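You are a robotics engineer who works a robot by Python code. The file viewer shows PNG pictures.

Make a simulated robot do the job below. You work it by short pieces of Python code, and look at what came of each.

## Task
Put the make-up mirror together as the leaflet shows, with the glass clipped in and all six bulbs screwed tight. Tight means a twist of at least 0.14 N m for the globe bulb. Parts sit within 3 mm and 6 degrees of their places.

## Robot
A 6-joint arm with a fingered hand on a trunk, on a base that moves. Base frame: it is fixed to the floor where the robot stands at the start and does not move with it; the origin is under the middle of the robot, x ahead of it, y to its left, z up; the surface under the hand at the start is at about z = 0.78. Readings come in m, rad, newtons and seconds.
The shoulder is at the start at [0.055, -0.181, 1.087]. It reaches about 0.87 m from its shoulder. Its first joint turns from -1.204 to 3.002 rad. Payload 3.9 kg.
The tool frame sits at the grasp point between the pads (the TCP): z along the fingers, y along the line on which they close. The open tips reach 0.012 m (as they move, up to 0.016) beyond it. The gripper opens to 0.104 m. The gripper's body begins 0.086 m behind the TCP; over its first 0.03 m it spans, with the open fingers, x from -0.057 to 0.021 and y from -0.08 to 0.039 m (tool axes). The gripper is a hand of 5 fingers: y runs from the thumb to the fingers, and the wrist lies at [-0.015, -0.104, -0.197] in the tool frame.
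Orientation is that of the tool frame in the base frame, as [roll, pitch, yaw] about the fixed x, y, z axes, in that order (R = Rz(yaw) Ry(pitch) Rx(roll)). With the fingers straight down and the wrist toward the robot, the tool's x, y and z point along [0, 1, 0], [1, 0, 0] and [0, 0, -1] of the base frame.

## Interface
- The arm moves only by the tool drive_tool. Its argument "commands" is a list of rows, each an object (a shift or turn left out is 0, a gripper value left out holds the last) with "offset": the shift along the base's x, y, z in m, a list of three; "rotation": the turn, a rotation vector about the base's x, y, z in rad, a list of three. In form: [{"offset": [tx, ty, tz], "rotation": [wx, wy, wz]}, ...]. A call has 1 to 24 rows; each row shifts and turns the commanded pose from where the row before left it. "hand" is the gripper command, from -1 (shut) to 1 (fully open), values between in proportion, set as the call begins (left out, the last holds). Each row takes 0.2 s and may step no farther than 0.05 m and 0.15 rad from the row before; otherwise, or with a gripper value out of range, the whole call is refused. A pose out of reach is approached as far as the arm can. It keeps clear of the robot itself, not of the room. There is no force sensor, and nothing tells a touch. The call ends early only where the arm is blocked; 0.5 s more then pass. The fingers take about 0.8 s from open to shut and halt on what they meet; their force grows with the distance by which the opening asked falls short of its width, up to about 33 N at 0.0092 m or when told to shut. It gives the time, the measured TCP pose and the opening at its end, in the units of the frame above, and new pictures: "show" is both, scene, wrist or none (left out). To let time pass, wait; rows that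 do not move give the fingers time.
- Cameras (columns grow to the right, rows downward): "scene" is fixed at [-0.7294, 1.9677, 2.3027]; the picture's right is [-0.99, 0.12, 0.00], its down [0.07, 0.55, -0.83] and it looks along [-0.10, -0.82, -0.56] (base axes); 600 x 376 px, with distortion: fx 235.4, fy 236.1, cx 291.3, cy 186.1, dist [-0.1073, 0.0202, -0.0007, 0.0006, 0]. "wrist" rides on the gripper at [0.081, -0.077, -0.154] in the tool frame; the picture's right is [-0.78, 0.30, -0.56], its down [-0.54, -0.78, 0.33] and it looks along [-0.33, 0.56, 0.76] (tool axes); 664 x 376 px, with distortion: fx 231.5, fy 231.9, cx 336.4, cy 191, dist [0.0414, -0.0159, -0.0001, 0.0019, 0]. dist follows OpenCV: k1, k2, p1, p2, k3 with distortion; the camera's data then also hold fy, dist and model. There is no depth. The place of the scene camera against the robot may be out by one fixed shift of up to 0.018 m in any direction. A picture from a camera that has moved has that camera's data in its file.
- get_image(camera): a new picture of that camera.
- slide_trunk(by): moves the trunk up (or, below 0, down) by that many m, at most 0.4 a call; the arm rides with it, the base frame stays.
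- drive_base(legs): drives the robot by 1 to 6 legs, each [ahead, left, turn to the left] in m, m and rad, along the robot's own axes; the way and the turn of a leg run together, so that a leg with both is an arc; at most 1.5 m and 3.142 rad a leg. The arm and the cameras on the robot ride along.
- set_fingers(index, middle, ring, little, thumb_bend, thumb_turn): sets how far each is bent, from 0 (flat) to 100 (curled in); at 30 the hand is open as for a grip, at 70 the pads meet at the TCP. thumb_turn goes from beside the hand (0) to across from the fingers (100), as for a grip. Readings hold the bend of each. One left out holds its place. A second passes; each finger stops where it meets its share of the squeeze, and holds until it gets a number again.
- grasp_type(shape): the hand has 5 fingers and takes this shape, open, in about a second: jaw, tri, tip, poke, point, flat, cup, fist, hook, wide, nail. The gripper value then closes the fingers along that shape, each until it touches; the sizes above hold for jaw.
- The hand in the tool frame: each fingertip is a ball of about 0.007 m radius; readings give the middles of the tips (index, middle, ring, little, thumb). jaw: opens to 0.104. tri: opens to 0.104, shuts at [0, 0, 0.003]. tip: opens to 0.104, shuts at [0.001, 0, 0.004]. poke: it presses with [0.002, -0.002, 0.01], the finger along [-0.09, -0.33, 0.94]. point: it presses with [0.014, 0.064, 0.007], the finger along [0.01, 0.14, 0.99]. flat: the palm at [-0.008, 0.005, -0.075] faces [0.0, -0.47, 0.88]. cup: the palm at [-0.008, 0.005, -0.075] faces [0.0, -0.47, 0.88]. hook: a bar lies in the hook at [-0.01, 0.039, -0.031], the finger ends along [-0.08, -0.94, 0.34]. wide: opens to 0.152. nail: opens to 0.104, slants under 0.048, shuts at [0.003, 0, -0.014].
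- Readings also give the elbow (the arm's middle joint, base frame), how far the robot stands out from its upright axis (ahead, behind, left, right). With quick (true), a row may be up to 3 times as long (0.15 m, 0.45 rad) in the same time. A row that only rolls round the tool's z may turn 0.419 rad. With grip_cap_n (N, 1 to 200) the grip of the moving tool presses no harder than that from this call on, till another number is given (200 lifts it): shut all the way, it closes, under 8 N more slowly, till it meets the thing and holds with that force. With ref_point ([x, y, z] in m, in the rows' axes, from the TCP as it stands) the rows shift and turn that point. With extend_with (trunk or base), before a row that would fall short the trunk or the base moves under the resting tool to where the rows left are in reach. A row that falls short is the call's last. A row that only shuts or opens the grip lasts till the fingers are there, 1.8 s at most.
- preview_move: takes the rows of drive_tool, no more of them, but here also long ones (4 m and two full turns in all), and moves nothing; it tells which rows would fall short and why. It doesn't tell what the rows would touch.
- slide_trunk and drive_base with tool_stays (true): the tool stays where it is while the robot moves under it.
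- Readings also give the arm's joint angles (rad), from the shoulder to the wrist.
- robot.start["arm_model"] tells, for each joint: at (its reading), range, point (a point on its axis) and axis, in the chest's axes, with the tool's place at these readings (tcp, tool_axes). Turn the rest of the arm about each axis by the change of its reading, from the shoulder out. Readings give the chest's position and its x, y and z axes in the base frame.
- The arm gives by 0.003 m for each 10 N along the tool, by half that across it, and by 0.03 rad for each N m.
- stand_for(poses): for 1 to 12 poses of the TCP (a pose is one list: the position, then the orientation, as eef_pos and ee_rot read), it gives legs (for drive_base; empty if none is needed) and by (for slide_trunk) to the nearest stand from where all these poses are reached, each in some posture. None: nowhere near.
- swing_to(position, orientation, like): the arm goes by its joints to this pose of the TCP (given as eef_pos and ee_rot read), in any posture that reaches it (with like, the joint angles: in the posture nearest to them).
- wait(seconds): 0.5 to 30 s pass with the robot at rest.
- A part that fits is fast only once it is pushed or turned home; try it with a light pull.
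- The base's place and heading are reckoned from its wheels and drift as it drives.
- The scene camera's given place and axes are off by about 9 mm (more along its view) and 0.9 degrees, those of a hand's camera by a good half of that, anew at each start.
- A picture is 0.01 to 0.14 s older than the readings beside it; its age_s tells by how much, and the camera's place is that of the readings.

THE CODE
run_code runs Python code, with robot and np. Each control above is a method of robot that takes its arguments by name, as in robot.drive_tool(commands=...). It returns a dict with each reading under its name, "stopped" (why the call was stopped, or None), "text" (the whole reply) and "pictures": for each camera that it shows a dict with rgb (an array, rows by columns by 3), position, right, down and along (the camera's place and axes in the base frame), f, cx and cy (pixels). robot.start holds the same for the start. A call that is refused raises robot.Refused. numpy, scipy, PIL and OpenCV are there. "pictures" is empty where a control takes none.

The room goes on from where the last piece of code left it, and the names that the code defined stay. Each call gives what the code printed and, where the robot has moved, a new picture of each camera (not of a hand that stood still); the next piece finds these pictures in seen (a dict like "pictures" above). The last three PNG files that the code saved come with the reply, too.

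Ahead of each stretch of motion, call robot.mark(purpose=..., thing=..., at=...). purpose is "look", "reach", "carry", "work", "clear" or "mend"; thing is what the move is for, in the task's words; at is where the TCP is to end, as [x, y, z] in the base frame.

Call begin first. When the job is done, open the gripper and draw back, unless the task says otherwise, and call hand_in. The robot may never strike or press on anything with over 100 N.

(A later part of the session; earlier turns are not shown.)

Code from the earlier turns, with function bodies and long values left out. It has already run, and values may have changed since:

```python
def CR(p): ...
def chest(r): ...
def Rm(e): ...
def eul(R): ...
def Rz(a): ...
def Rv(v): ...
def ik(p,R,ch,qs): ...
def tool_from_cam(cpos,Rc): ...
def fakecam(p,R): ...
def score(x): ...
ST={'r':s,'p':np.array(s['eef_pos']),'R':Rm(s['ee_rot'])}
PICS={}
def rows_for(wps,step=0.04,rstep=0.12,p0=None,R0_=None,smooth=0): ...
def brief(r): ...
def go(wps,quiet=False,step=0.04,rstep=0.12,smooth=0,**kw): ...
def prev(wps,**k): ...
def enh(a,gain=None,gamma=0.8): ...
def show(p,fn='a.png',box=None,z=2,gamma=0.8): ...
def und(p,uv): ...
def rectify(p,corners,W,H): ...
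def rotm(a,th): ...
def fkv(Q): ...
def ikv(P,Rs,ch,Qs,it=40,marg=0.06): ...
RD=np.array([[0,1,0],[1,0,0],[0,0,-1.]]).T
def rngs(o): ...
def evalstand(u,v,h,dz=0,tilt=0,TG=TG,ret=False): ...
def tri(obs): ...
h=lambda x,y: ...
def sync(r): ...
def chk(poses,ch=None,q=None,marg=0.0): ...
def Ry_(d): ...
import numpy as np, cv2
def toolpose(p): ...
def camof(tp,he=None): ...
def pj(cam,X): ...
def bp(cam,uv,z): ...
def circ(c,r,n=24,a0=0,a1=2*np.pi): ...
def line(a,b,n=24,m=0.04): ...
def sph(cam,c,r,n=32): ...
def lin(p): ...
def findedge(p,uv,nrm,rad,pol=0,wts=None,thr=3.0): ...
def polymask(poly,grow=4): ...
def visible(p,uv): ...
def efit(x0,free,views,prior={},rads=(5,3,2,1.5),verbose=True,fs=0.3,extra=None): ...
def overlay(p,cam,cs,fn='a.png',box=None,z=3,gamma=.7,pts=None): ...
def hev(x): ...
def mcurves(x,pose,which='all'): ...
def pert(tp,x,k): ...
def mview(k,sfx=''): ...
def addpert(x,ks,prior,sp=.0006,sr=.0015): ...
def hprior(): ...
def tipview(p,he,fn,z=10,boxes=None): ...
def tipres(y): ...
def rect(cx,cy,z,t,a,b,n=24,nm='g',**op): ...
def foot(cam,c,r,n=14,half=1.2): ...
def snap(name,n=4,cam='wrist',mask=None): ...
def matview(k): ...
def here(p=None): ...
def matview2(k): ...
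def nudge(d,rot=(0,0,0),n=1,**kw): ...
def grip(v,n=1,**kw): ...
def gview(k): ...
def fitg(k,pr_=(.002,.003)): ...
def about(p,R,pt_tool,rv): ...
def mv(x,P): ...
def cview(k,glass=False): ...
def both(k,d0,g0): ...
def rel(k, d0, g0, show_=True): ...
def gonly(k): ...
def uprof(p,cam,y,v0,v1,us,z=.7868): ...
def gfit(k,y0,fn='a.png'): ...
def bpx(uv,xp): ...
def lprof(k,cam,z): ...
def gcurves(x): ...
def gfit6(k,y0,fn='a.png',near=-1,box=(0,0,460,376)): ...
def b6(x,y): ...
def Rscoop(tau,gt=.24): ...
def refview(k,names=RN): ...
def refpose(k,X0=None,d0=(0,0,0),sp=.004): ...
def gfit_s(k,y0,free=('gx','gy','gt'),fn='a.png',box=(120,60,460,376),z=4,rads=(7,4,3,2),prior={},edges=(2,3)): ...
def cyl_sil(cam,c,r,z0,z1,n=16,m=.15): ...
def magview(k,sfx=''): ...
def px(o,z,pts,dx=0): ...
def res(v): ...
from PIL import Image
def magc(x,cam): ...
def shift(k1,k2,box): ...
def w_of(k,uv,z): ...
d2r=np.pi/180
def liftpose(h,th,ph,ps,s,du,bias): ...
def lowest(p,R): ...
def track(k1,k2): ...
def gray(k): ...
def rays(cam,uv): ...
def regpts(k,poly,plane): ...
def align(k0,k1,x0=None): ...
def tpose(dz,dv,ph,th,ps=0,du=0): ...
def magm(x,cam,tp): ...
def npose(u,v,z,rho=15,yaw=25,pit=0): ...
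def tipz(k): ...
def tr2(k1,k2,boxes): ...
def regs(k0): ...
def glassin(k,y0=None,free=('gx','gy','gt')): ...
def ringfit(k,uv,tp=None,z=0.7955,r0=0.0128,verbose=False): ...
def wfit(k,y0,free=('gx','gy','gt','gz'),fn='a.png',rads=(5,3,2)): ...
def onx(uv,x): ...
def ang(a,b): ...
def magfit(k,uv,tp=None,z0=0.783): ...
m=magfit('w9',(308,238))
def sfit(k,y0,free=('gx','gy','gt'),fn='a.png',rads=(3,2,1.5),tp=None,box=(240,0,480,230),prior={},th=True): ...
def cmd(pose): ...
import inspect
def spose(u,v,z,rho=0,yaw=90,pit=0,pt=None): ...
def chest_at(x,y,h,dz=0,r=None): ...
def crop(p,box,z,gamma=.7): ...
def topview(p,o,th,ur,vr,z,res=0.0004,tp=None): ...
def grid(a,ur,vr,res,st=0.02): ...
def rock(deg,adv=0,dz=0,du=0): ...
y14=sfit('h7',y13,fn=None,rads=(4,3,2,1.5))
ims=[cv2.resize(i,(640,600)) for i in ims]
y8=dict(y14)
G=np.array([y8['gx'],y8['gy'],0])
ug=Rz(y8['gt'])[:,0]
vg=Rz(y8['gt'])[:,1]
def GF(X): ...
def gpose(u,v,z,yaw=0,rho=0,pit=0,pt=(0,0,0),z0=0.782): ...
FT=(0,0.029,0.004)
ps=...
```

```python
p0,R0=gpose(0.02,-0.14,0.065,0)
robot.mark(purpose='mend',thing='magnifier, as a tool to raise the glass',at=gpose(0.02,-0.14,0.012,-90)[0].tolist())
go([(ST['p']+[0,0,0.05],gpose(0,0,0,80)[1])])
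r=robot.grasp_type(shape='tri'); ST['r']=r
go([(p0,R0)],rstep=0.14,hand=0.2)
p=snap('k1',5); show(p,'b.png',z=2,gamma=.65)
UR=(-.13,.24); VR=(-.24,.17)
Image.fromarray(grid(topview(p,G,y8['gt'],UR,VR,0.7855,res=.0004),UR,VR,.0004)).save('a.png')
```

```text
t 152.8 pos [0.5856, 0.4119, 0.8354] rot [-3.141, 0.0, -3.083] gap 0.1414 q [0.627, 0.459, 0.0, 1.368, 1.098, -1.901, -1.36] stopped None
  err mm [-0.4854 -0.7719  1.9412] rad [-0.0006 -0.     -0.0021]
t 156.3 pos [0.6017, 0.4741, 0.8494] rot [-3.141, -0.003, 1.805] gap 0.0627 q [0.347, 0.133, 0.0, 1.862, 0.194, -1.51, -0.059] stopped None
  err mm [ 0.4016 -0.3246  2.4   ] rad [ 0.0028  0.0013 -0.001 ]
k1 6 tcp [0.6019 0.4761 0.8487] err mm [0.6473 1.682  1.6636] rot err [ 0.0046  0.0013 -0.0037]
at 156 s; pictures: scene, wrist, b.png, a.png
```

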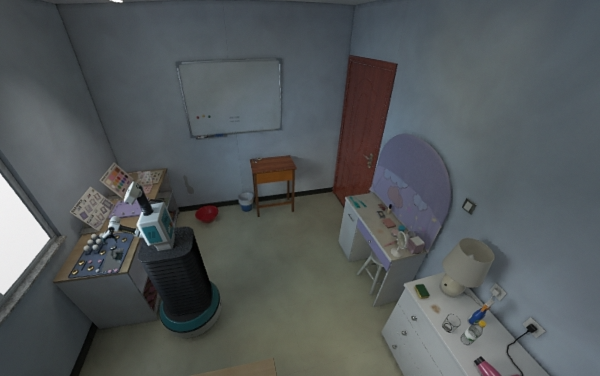

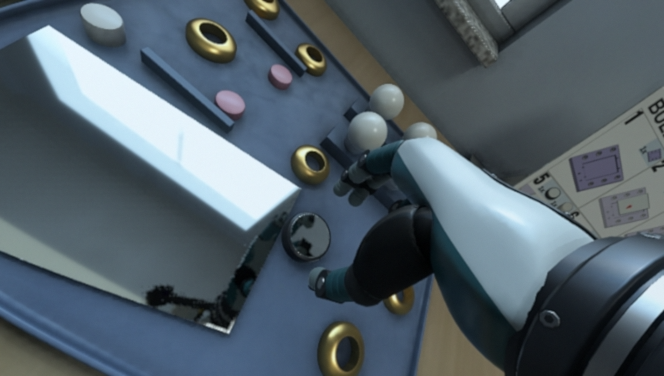

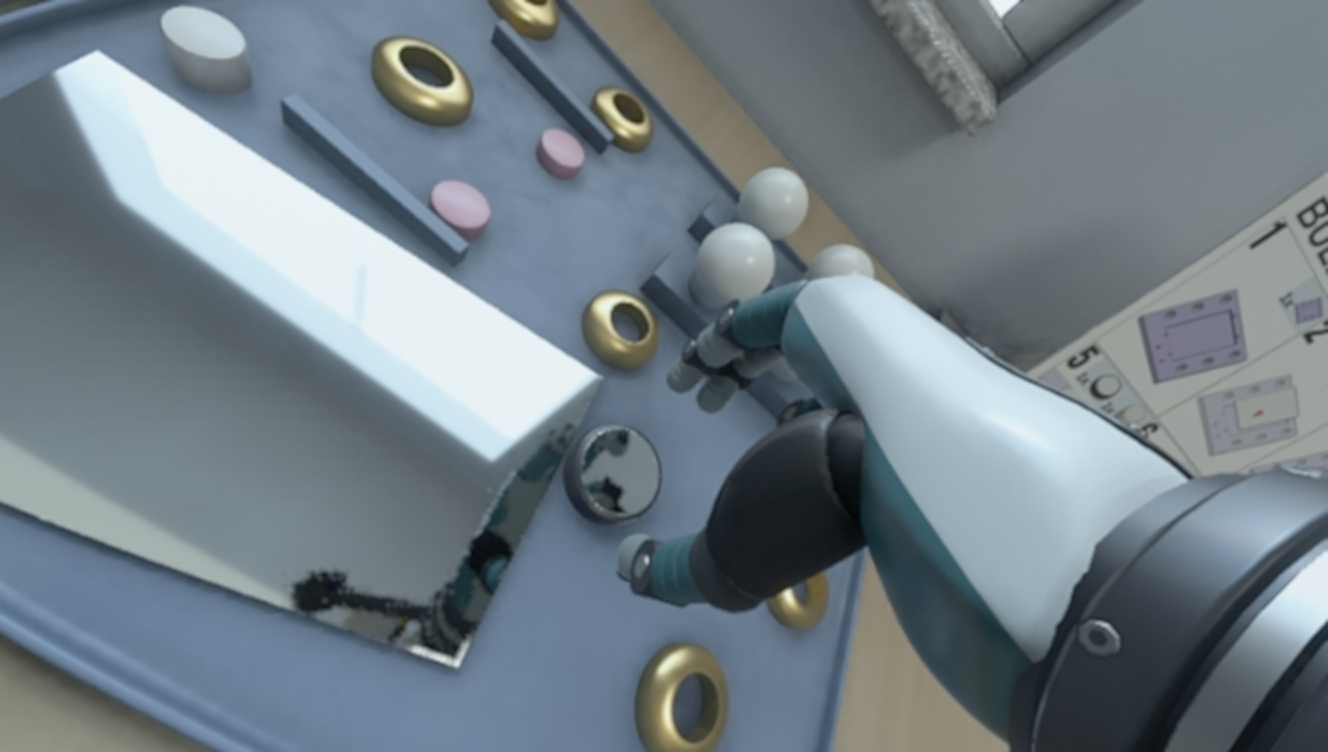

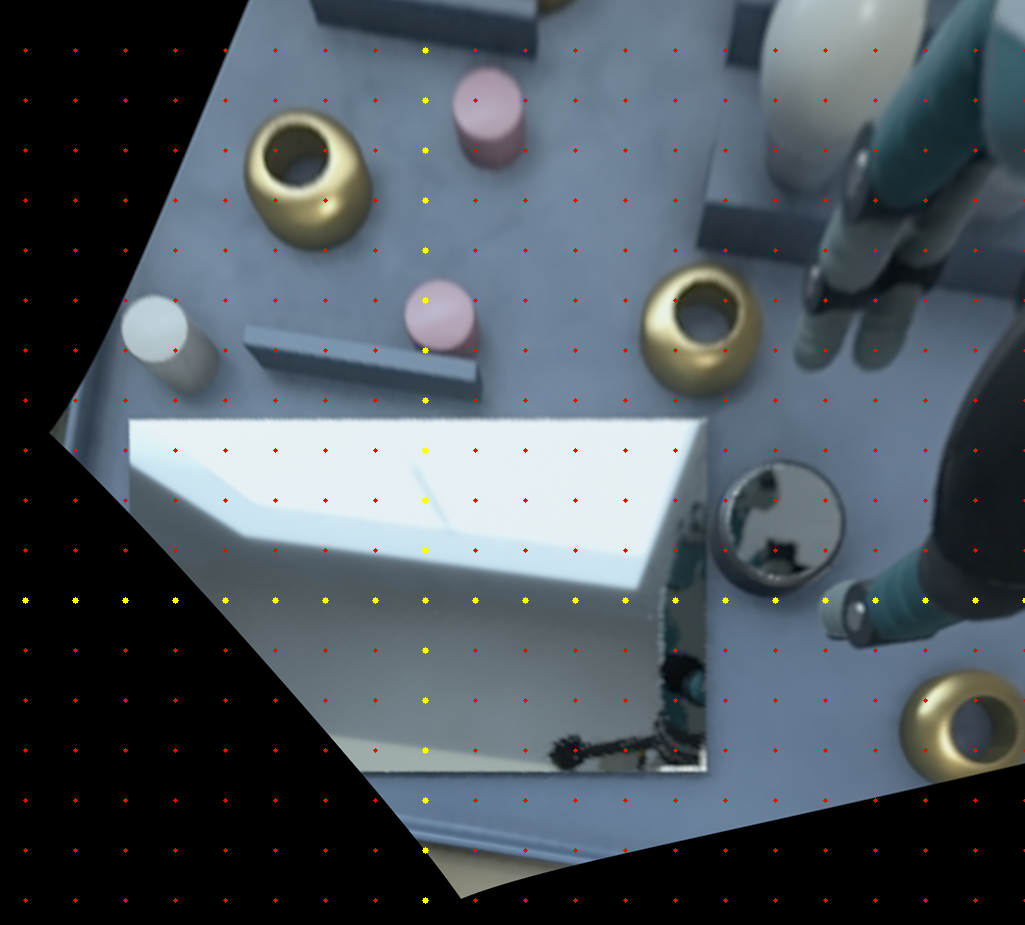

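```python
L=[('k1',(180,10,244,74)),('h5',(440,112,504,176)),('h1',(295,305,359,369)),('h1',(432,112,496,176)),('k1',(280,133,344,197)),('n0',(408,80,472,144)),('n0',(280,230,344,294)),('mat1',(175,212,239,276))]
ims=[crop(PICS[k],b,7,.5) for k,b in L]
Image.fromarray(np.vstack([np.hstack(ims[i:i+4]) for i in (0,4)])).save('a.png')
ims=[crop(PICS['leaf1'],(295,120,345,160),12,.7)]
Image.fromarray(np.hstack(ims)).save('b.png')
```

```text
at 156 s; pictures: a.png, b.png
```

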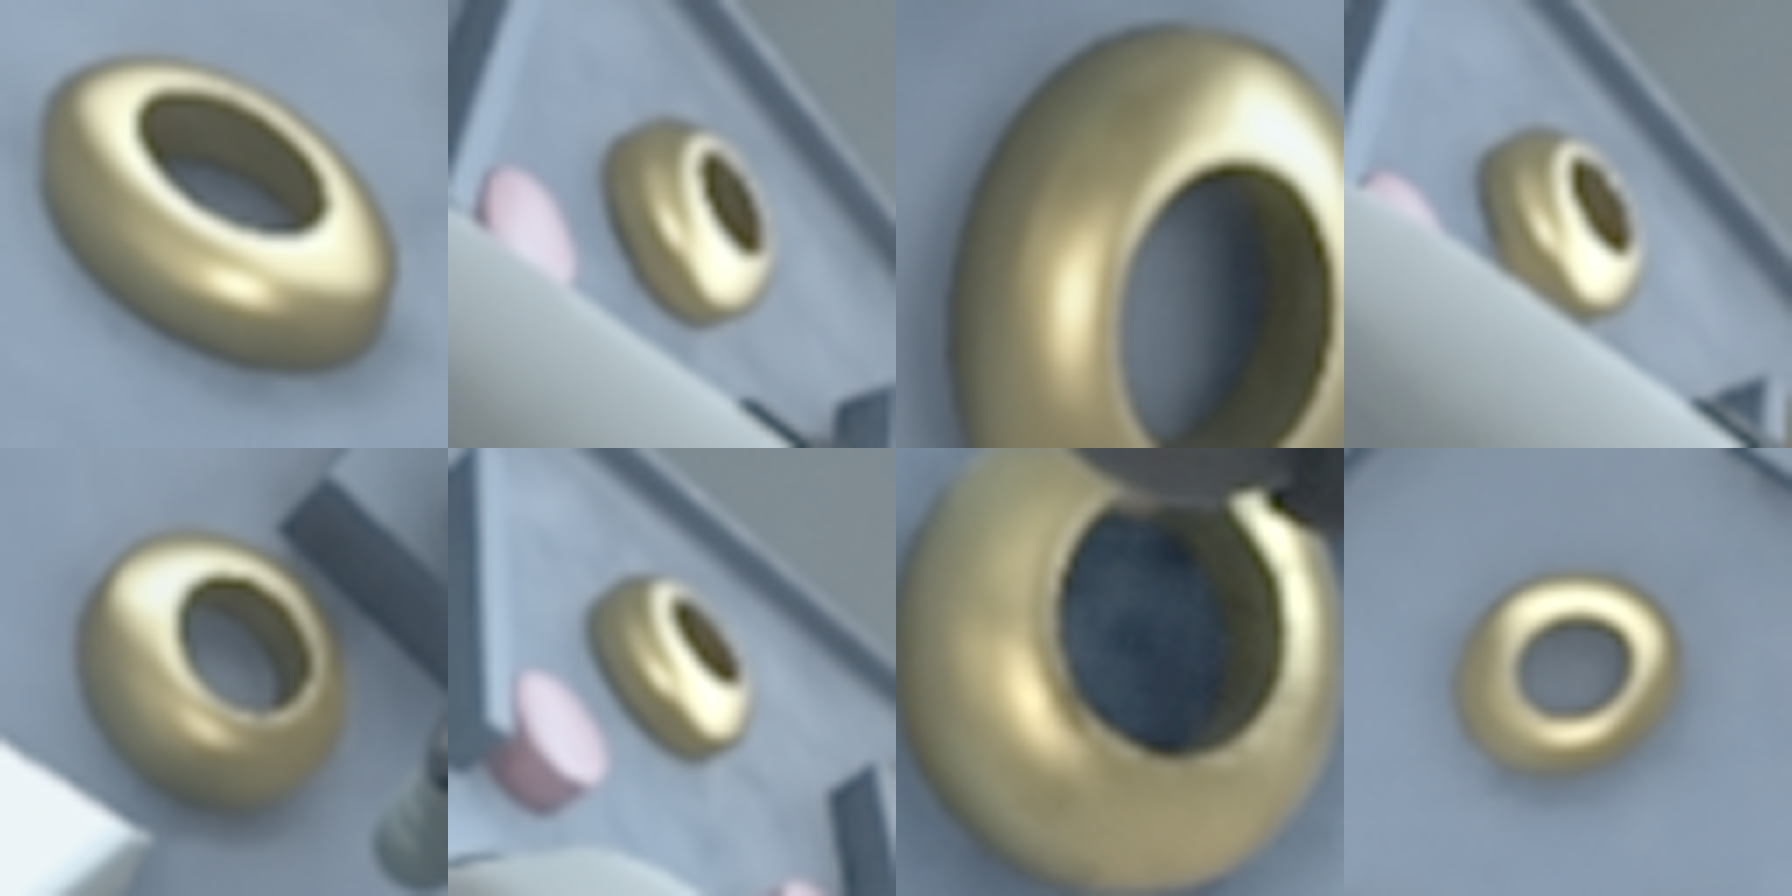

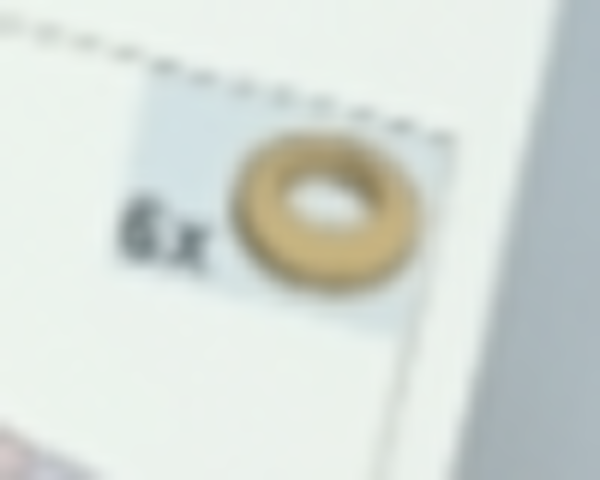

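```python
def gfit2(k,y0,sl,free=('gx','gy','gt'),fn='a.png',rads=(4,3,2),box=None,z=2,tp=None,prior={},extra=[]):
    p=PICS[k]; tp=tp or toolpose(p); cam=camof(tp)
    def cs(x):
        g=gcurves(x)[0]; return [(g[i][0],g[i][1][s_],g[i][2][s_],{}) for i,s_ in sl]
    y=efit(dict(y0),list(free),[(p,lambda x:(cam,cs(x)))],rads=rads,prior=prior)
    _,o,R=gcurves(y); tips=tp[0]+np.array(p['r']['fingertips'])@tp[1].T; print((((tips-o)@R)[[0,1,2,4]]*1000).round(1).tolist())
    if fn: overlay(p,cam,cs(y)+extra,fn,box=box,z=z,gamma=.6)
    return y
g,_,_=gcurves(y8); print([(a[0],GF(a[1][0]).round(3),GF(a[1][-1]).round(3)) for a in g])
ya=gfit2('k1',y8,[(i,slice(0,60)) for i in range(4)],free=('gx','gy','gt','gz'),box=(0,0,400,376))
y8=dict(ya); G=np.array([y8['gx'],y8['gy'],0]); ug=Rz(y8['gt'])[:,0]; vg=Rz(y8['gt'])[:,1]
M=magfit('k1',(308,236),z0=ya['gz']-.0033); print('mag',M,GF(M))
```

```text
[('g0', array([0.064, 0.115, 0.786]), array([-0.064,  0.115,  0.786])), ('g1', array([-0.07 ,  0.106,  0.786]), array([-0.07 , -0.106,  0.786])), ('g2', array([-0.064, -0.115,  0.786]), array([ 0.064, -0.115,  0.786])), ('g3', array([ 0.07 , -0.106,  0.786]), array([0.07 , 0.106, 0.786]))]
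n 169 med|r| 0.095 rms 0.282
  gx=550.20(0.05) gy=608.88(0.07) gt=234.61(0.75) gz=786.70(0.10)
[[58.0, -132.7, 58.0], [58.1, -149.8, 58.5], [12.7, -166.5, 117.0], [-19.3, -140.6, 58.4]]
mag [0.6062 0.4785 0.    ] [ 0.0242 -0.1398  0.    ]
at 156 s; pictures: a.png
```

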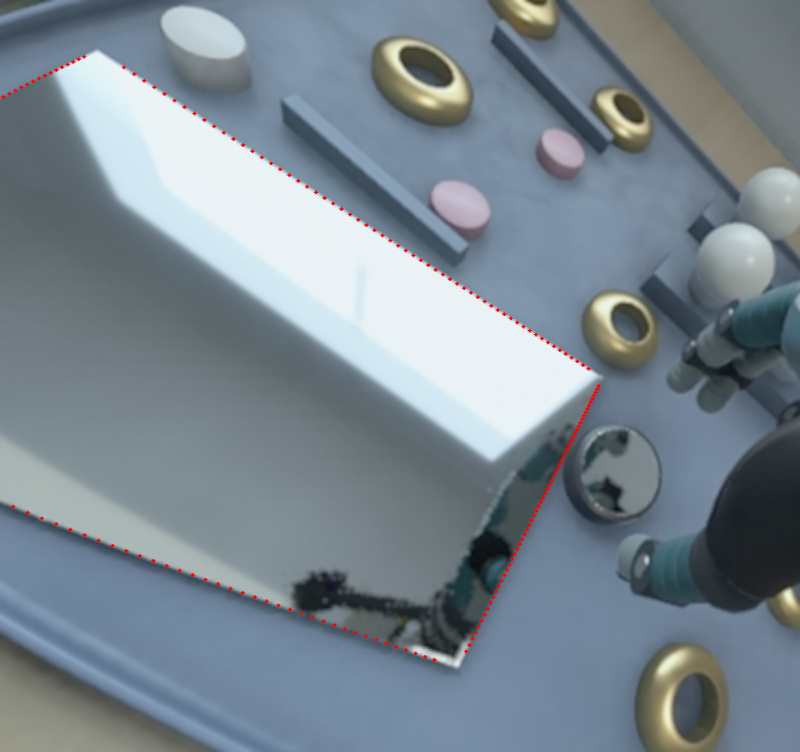

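```python
pm=GF(M)
p1,R1=gpose(pm[0],pm[1],0.030,-90,-2)
robot.mark(purpose='reach',thing='magnifier, as a tool to raise the glass',at=gpose(pm[0],pm[1],0.015,-90)[0].tolist())
go([gpose(pm[0],pm[1],0.05,-60),(p1,R1)],rstep=0.14)
p=snap('k2',5); show(p,'b.png',z=2,gamma=.65)
Image.fromarray(grid(topview(p,G,y8['gt'],(-.13,.15),(-.26,.06),0.7865,res=.0004),(-.13,.15),(-.26,.06),.0004)).save('a.png')
print(ST['r']['fingertips'])
```

```text
t 159.2 pos [0.6055, 0.479, 0.8138] rot [-3.111, -0.001, 0.232] gap 0.0627 q [0.548, -0.178, 0.0, 1.299, -0.784, -1.716, 1.386] stopped None
  err mm [-0.723   0.4735  1.8   ] rad [-0.004  -0.002  -0.0026]
k2 6 tcp [0.6096 0.4785 0.8126] err mm [ 3.3531 -0.005   0.5641] rot err [-0.0017 -0.0056 -0.0036]
[[0.0086, 0.0385, 0.004], [-0.0085, 0.0387, 0.0034], [-0.0251, -0.0067, -0.0552], [-0.0376, -0.0092, -0.0618], [0.0004, -0.0388, 0.0036]]
at 159 s; pictures: scene, wrist, b.png, a.png
```

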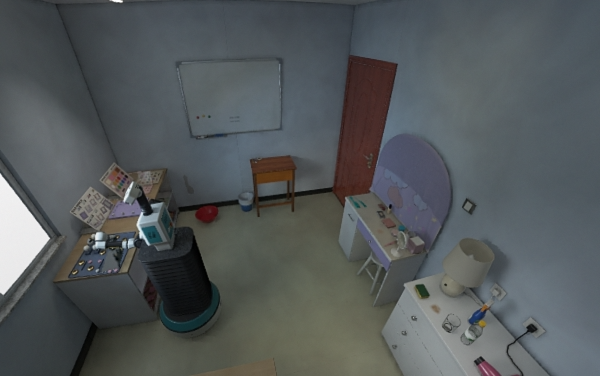

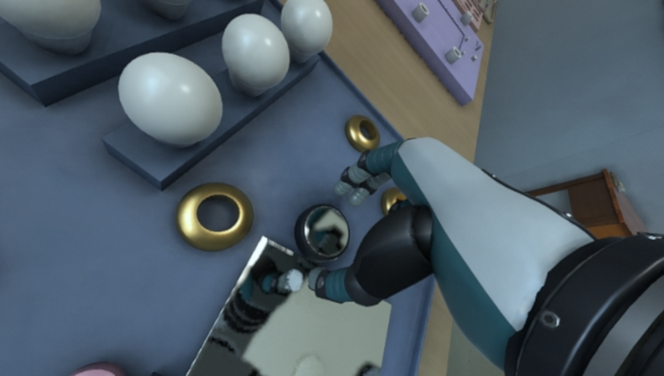

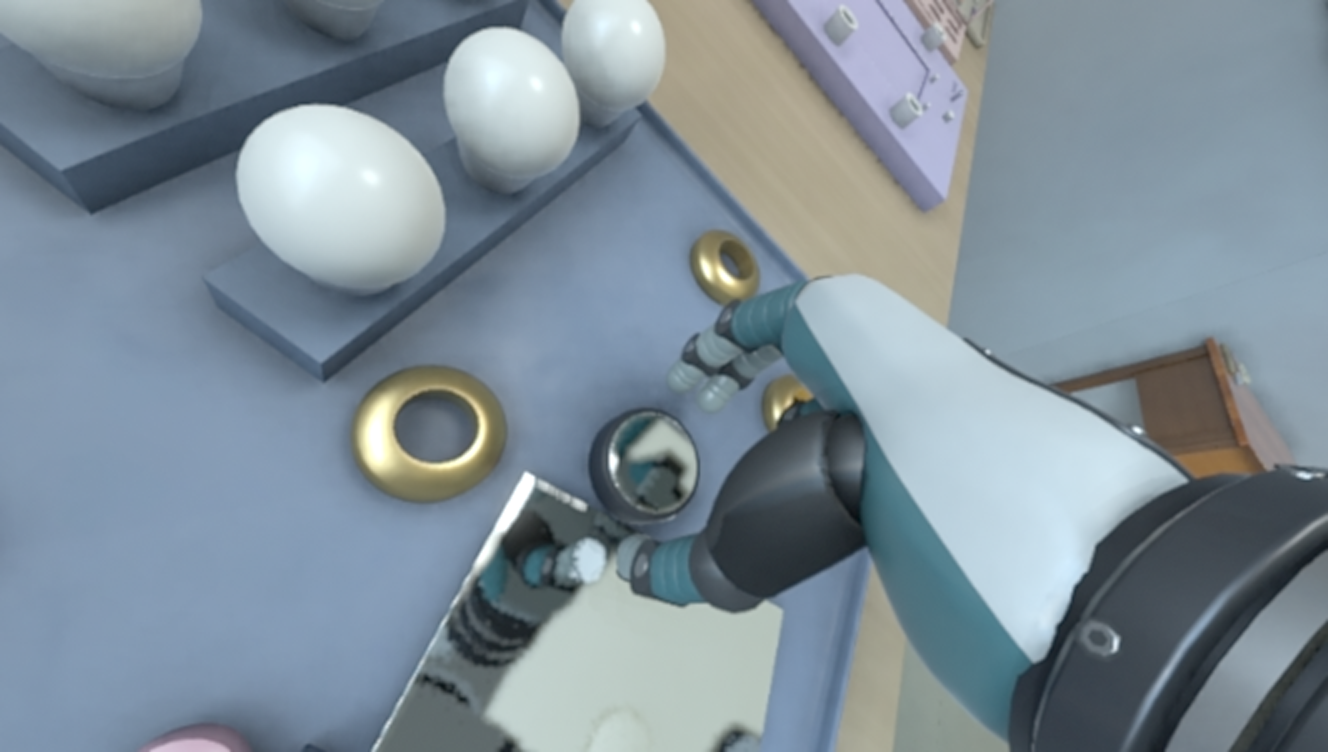

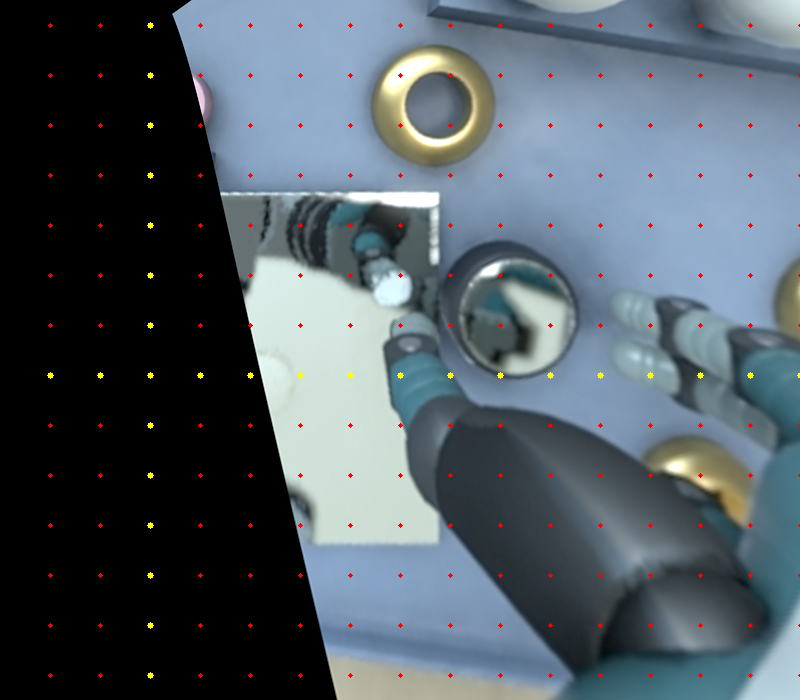

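```python
yb=gfit2('k2',y8,[(1,slice(40,60)),(2,slice(0,15)),(2,slice(45,60)),(3,slice(0,22))],free=('gx','gy','gt','gz'),box=(150,150,450,376),z=3,rads=(5,3,2))
y8=dict(yb); G=np.array([y8['gx'],y8['gy'],0]); ug=Rz(y8['gt'])[:,0]; vg=Rz(y8['gt'])[:,1]
M=magfit('k2',(326,232),z0=yb['gz']-.0033); pm=GF(M); print('mag',M,pm)
t,R=toolpose(PICS['k2']); off=ST['p']-t; print(off,GF(t))
```

```text
n 64 med|r| 0.097 rms 0.499
  gx=553.52(0.16) gy=609.56(0.18) gt=232.95(2.42) gz=787.11(0.26)
[[32.8, -178.8, 20.3], [15.7, -179.0, 20.8], [-1.1, -135.5, 80.7], [24.8, -101.5, 23.1]]
mag [0.6111 0.4791 0.    ] [ 0.0259 -0.1402  0.    ]
[-0.0034  0.     -0.0006] [ 0.0243 -0.1404  0.8126]
at 159 s; pictures: a.png
```

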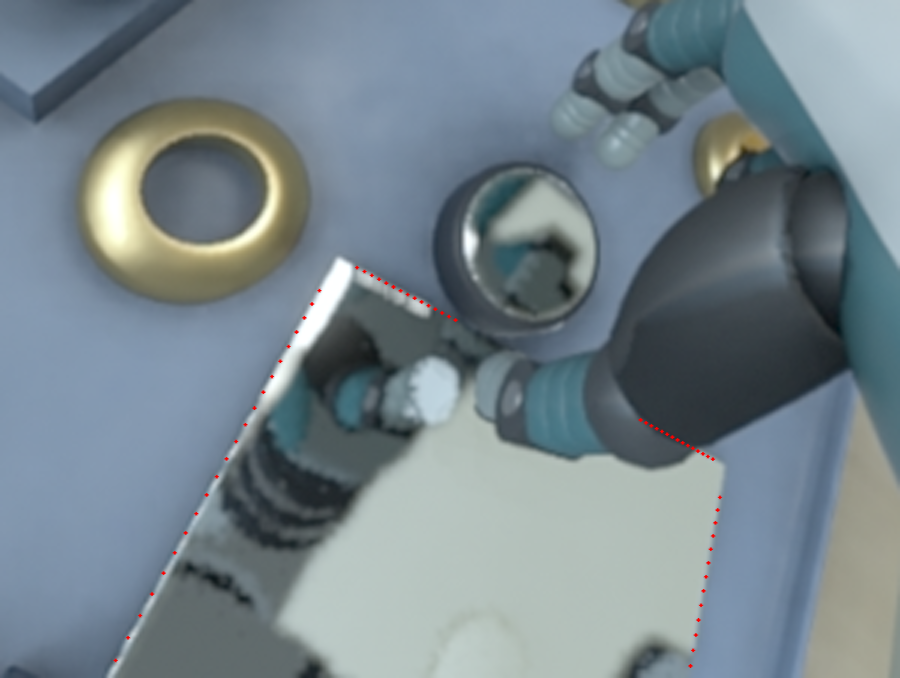

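```python
FT=np.array([0,0.029,0.004])
p_,R_=about(ST['p'],ST['R'],FT,0.0*ug)
R_=Rv(1.0*d2r*R_[:,0])@R_
go([(ST['p']+0.0015*ug+[0,0,-0.0138],R_)],step=0.008)
snap('k3',4)
r=grip(-1,n=1,grip_cap_n=15)
p=snap('k4',5)
def tipsG(k):
    p=PICS[k]; t,R=toolpose(p); T=np.array(p['r']['fingertips'])@R.T+t; X=GF(T); X[:,2]-=y8['gz']-.0033; print(k,(X[[0,1,4]]*1000).round(1).tolist())
tipsG('k3'); tipsG('k4')
Image.fromarray(np.hstack([crop(PICS[k],(230,160,410,330),4,.6) for k in ['k3','k4']])).save('a.png')
```

```text
t 159.9 pos [0.6059, 0.4791, 0.7984] rot [-3.092, 0.006, 0.234] gap 0.0627 q [0.545, -0.168, 0.0, 1.265, -0.752, -1.695, 1.408] stopped None
  err mm [-1.7825  0.2272  0.2   ] rad [-0.0041  0.0052 -0.0006]
k3 5 tcp [0.6104 0.4778 0.7985] err mm [ 2.7279 -1.0958  0.3316] rot err [-0.0032 -0.001  -0.0038]
t 161.4 pos [0.6072, 0.4794, 0.8] rot [-3.09, 0.0, 0.235] gap 0.0406 q [0.546, -0.168, 0.0, 1.269, -0.752, -1.696, 1.405] stopped None
  tips [[0.0094, 0.0283, 0.0045], [-0.0085, 0.0272, 0.0031], [-0.0241, -0.0068, -0.0597], [-0.0355, -0.0082, -0.0659], [0.0005, -0.0277, 0.0032]] [54.0, 55.0, 98.0, 99.0, 54.0, 100.0]
k4 6 tcp [0.6105 0.4787 0.8005] err mm [ 2.8388 -0.2123  2.2665] rot err [-0.0003 -0.003  -0.0026]
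k3 [[33.5, -179.6, 8.8], [16.3, -179.8, 9.4], [25.4, -102.4, 13.0]]
k4 [[34.6, -168.6, 10.7], [16.7, -167.5, 12.1], [25.8, -112.7, 14.9]]
at 161 s; pictures: scene, wrist, a.png
```

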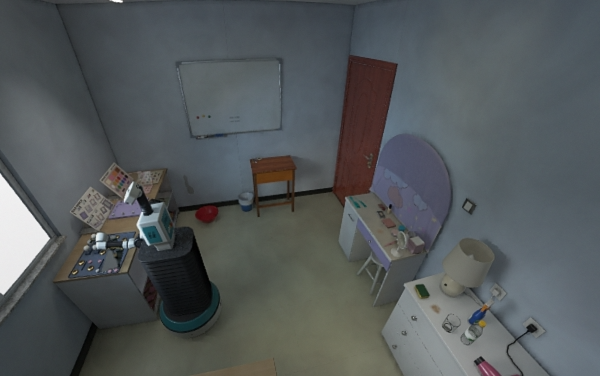

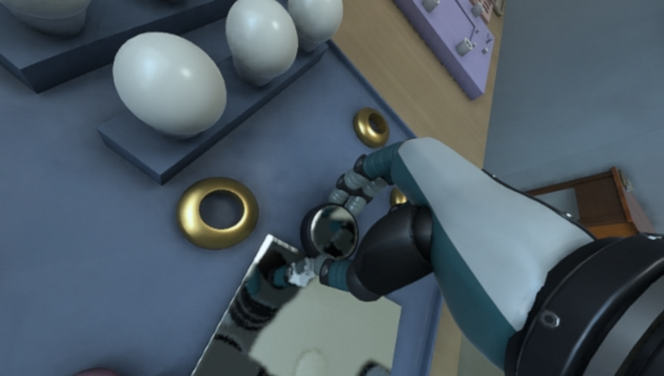

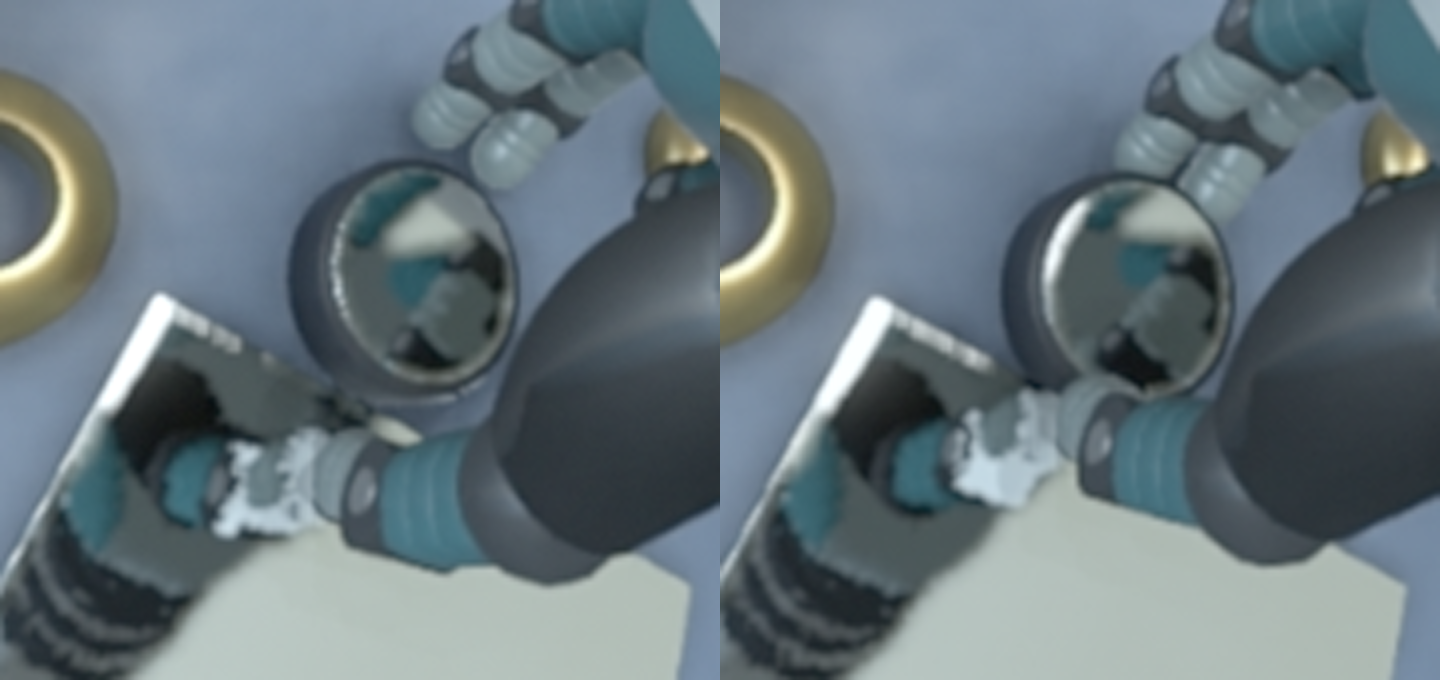

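```python
SL=[(1,slice(45,60)),(2,slice(0,10)),(2,slice(47,60)),(3,slice(0,20))]
def magcs(x,cam):
    R=Rv([x['a'],x['b'],0]); c=np.array([x['x'],x['y'],x['z']])
    def C(z,r,a0,a1,n=24):
        X,T=circ([0,0,z],r,n,a0,a1); return X@R.T+c,T@R.T
    d=cam['position']-c if isinstance(cam,dict) else cam[0]-c; az=np.arctan2(d[1],d[0])
    return [('bot',)+C(0,x['r0'],az-1.1,az+0.25)+(dict(),),('top',)+C(x['h'],x['r1'],az+1.9,az+4.3,30)+(dict(),)]
print(type(camof(toolpose(PICS['k3']))))
for k in ['k3','k4']:
    yk=gfit2(k,y8,SL,free=('gx','gy','gt','gz'),fn=None)
    tp=toolpose(PICS[k]); cam=camof(tp)
    m0=dict(x=M[0],y=M[1],z=yk['gz']-.0033,a=0,b=0,r0=.024,r1=.0225,h=.0157)
    if k=='k3':
        m=efit(m0,['x','y','r0','r1'],[(PICS[k],lambda x:(cam,magcs(x,cam)))],rads=(3,2,1.5))
    else:
        m=efit(m,['x','y','z'],[(PICS[k],lambda x:(cam,magcs(x,cam)))],rads=(4,3,2,1.5))
    _,o,R=gcurves(yk); print('mag in glass',((np.array([m['x'],m['y'],m['z']])-o)@R*1000).round(1))
    overlay(PICS[k],cam,magcs(m,cam),'a.png' if k=='k3' else 'b.png',box=(280,185,380,285),z=7,gamma=.55)
```

```text
<class 'tuple'>
n 51 med|r| 0.126 rms 0.626
  gx=553.76(0.16) gy=608.79(0.16) gt=233.92(2.07) gz=787.36(0.27)
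[[33.2, -178.9, 5.3], [16.1, -179.0, 5.9], [-0.4, -136.5, 66.6], [25.3, -101.6, 9.5]]
n 54 med|r| 0.078 rms 0.576
  x=611.14(0.50) y=477.22(0.48) r0=24.69(0.62) r1=20.72(0.42)
mag in glass [  25.3 -141.3   -3.3]
n 54 med|r| 0.098 rms 0.664
  gx=553.71(0.16) gy=609.82(0.15) gt=234.31(1.78) gz=787.60(0.29)
[[34.2, -168.8, 6.9], [16.3, -167.8, 8.4], [0.5, -137.0, 72.8], [25.4, -112.9, 11.1]]
n 54 med|r| 0.098 rms 0.59
  x=611.35(0.23) y=482.93(0.32) z=789.66(0.56)
mag in glass [  26.6 -136.8    2.1]
at 161 s; pictures: a.png, b.png
```

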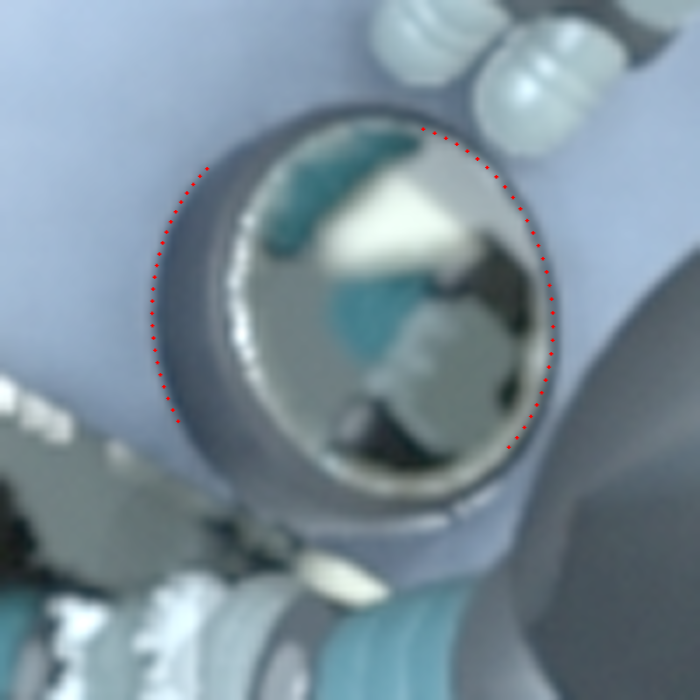

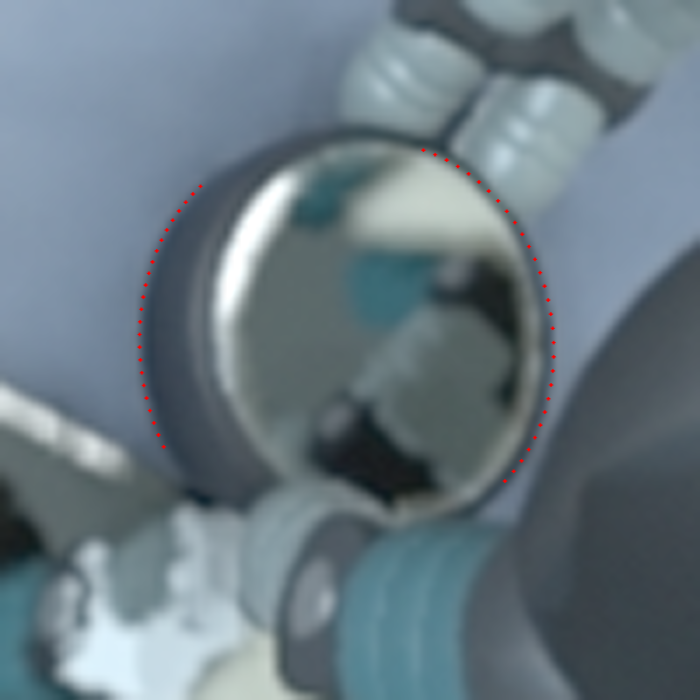

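```python
robot.mark(purpose='work',thing='glass',at=(ST['p']-0.022*ug+[0,0,-0.007]).tolist())
P0=ST['p'].copy(); R0=ST['R'].copy()
go([(P0-0.003*vg-0.004*ug+[0,0,0.002],R0),(P0-0.022*ug-0.002*vg+[0,0,0.002],R0),(P0-0.022*ug-0.002*vg,R0)])
snap('k5',3); tipsG('k5')
r=nudge([0,0,-0.004],n=2,hand=0.02)
r=nudge([0,0,-0.0035],rot=1.0*d2r*R0[:,0],n=1)
snap('k6',4); tipsG('k6'); yk=gfit2('k6',y8,[(1,slice(45,60)),(2,slice(0,6)),(2,slice(42,60)),(3,slice(0,20))],free=('gx','gy','gt','gz'),fn=None)
Image.fromarray(np.hstack([crop(PICS[k],(230,160,410,330),4,.6) for k in ['k5','k6']])).save('a.png')
```

```text
t 162.4 pos [0.5863, 0.4735, 0.8027] rot [-3.089, -0.002, 0.235] gap 0.0388 q [0.482, -0.169, 0.0, 1.377, -0.756, -1.719, 1.372] stopped None
  err mm [-0.4384  1.6518  4.5   ] rad [ 0.0007 -0.0019  0.0004]
k5 4 tcp [0.5896 0.4724 0.8013] err mm [2.899  0.5453 3.0808] rot err [ 0.0059 -0.0073 -0.0034]
k5 [[12.8, -168.3, 11.8], [-5.2, -167.6, 12.9], [4.7, -114.0, 16.3]]
t 163.3 pos [0.5884, 0.4737, 0.7978] rot [-3.091, -0.002, 0.232] gap 0.0507 q [0.483, -0.168, 0.0, 1.356, -0.756, -1.705, 1.384] stopped None
t 164.0 pos [0.5897, 0.4731, 0.7965] rot [-3.083, -0.01, 0.232] gap 0.0539 q [0.482, -0.162, 0.0, 1.361, -0.742, -1.703, 1.386] stopped None
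k6 5 tcp [0.5922 0.4719 0.7965] err mm [5.4138 0.1001 5.7795] rot err [-0.0069 -0.0171 -0.0049]
k6 [[13.7, -176.6, 6.3], [-3.4, -175.4, 8.1], [5.7, -107.7, 11.5]]
n 53 med|r| 0.078 rms 0.673
  gx=553.96(0.20) gy=609.27(0.22) gt=232.16(3.56) gz=786.96(0.25)
[[13.5, -176.2, 3.1], [-3.6, -175.0, 4.9], [-20.9, -138.9, 65.3], [5.5, -107.3, 8.4]]
at 164 s; pictures: scene, wrist, a.png
```

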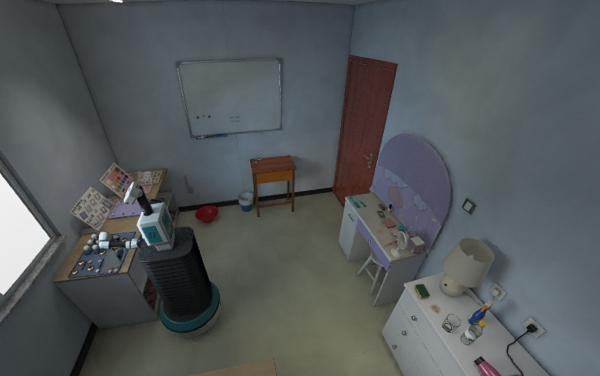

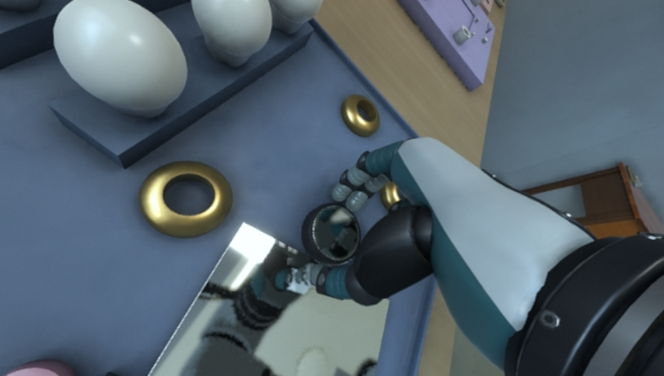

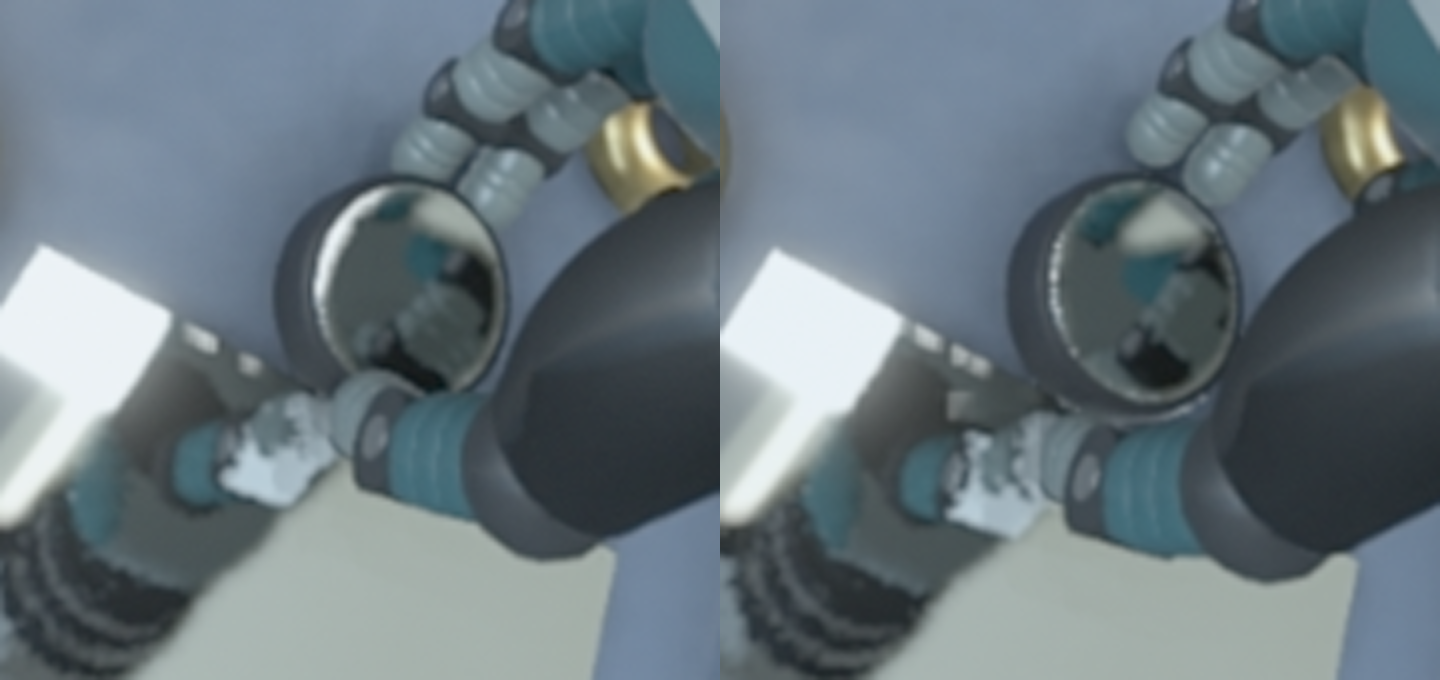

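```python
r=grip(-1,n=1,grip_cap_n=15)
SL=[(1,slice(45,60)),(2,slice(0,6)),(2,slice(42,60)),(3,slice(0,20))]
snap('k7',4); tipsG('k7'); yk=gfit2('k7',y8,SL,free=('gx','gy','gt','gz'),fn=None)
Image.fromarray(np.hstack([crop(PICS[k],(260,170,400,310),5,.55) for k in ['k6','k7']])).save('a.png')
```

```text
t 165.5 pos [0.5877, 0.471, 0.797] rot [-3.077, -0.009, 0.231] gap 0.0424 q [0.483, -0.161, 0.0, 1.365, -0.735, -1.709, 1.386] stopped None
  tips [[0.0092, 0.0285, 0.0042], [-0.0081, 0.0264, 0.0046], [-0.0233, -0.0073, -0.061], [-0.0355, -0.0083, -0.0675], [-0.0001, -0.0302, 0.0033]] [54.0, 55.0, 99.0, 100.0, 54.0, 100.0]
k7 5 tcp [0.5914 0.4705 0.796 ] err mm [ 4.6831 -1.3233  5.3179] rot err [-0.0008 -0.0147 -0.0067]
k7 [[13.9, -172.2, 6.3], [-3.4, -170.0, 5.8], [4.9, -113.7, 10.9]]
n 56 med|r| 0.088 rms 0.377
  gx=553.22(0.13) gy=608.94(0.13) gt=233.82(2.01) gz=786.55(0.24)
[[14.2, -171.7, 3.5], [-3.1, -169.5, 3.0], [-19.1, -140.1, 70.5], [5.2, -113.2, 8.2]]
at 165 s; pictures: scene, wrist, a.png
```

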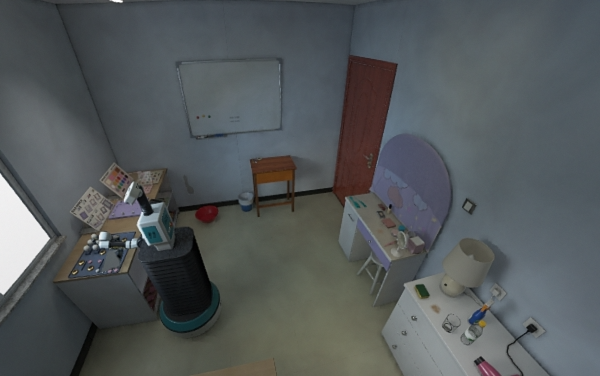

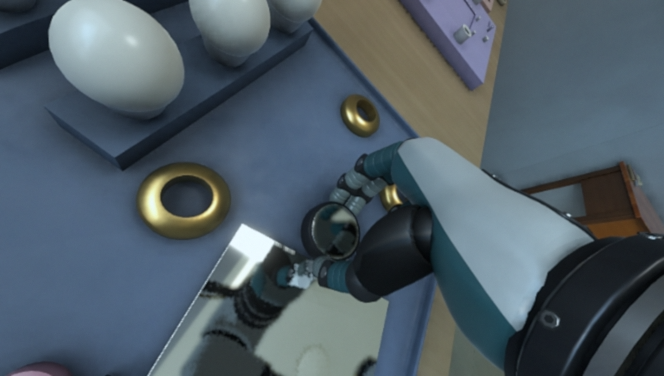

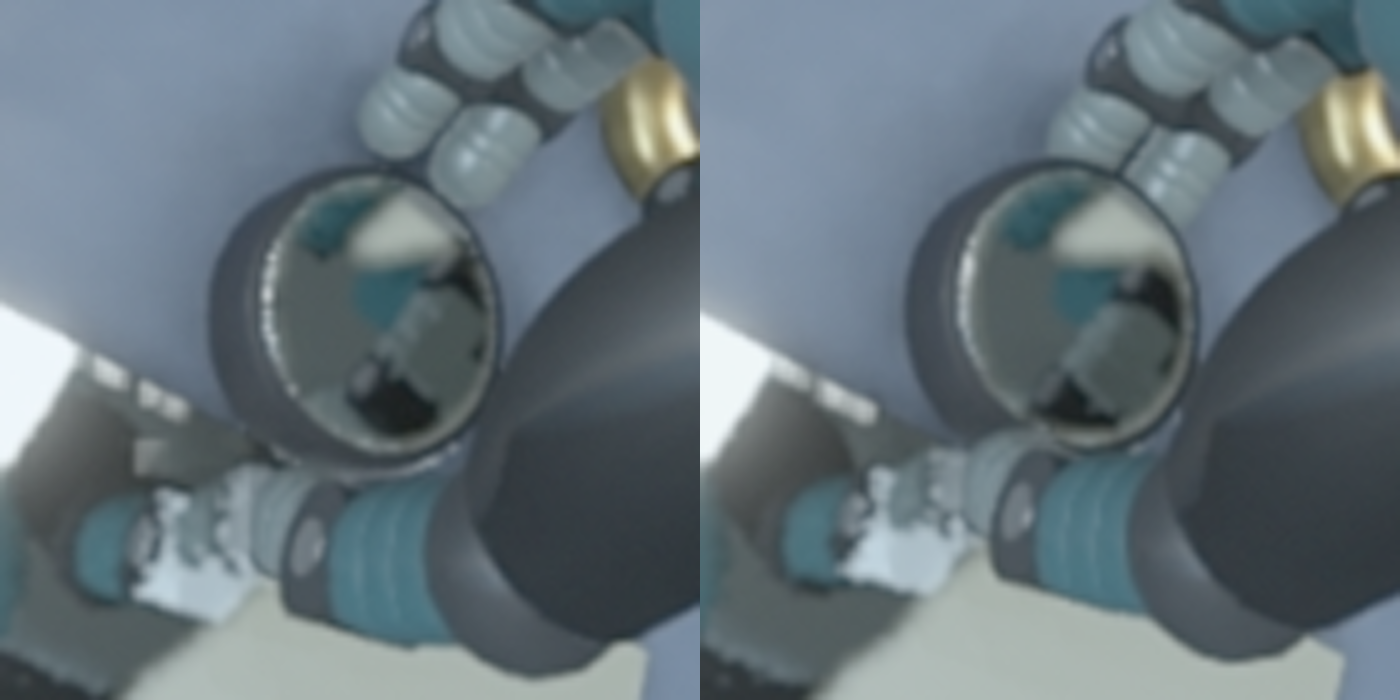

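```python
NP=np.array([0,0.032,0.013])
p_,R_=about(ST['p'],ST['R'],NP,1.0*d2r*ST['R'][:,0])
go([(p_+[0,0,-0.003]+0.002*vg,R_),(p_+[0,0,-0.003]+0.008*vg,R_)],step=0.004)
snap('k8',4); tipsG('k8'); print(ST['r']['fingertips'][:2],ST['r']['fingertips'][4]); yk=gfit2('k8',y8,SL,free=('gx','gy','gt','gz'),fn=None)
def r3f(k,uv): 
    c=ringfit(k,uv,z=0.7955); return GF([c[0],c[1],0])[:2].round(4),c[2].round(4)
print(r3f('k7',(186,196)),r3f('k8',(186,192)))
Image.fromarray(np.hstack([crop(PICS[k],(230,160,410,330),4,.55) for k in ['k7','k8']])).save('a.png')
```

```text
t 166.4 pos [0.5872, 0.4771, 0.7978] rot [-3.075, -0.01, 0.233] gap 0.0421 q [0.483, -0.173, 0.0, 1.363, -0.745, -1.709, 1.384] stopped None
  err mm [ 2.2456 -2.2696  9.561 ] rad [-0.0178 -0.0145 -0.0017]
k8 5 tcp [0.5914 0.4763 0.7963] err mm [ 6.4828 -3.1049  8.027 ] rot err [-0.0158 -0.0185 -0.0038]
k8 [[15.2, -167.9, 7.1], [-2.0, -166.5, 7.1], [6.7, -110.3, 11.5]]
[[0.0091, 0.0297, 0.0035], [-0.0081, 0.0284, 0.0033]] [0.0005, -0.028, 0.0029]
n 53 med|r| 0.106 rms 0.488
  gx=554.09(0.17) gy=611.05(0.18) gt=231.55(2.79) gz=786.32(0.24)
[[14.6, -169.2, 4.6], [-2.6, -167.9, 4.6], [-20.5, -139.2, 74.4], [5.9, -111.6, 8.9]]
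(array([ 0.1044, -0.1127]), np.float64(0.013)) (array([ 0.1071, -0.1081]), np.float64(0.0123))
at 166 s; pictures: scene, wrist, a.png
```

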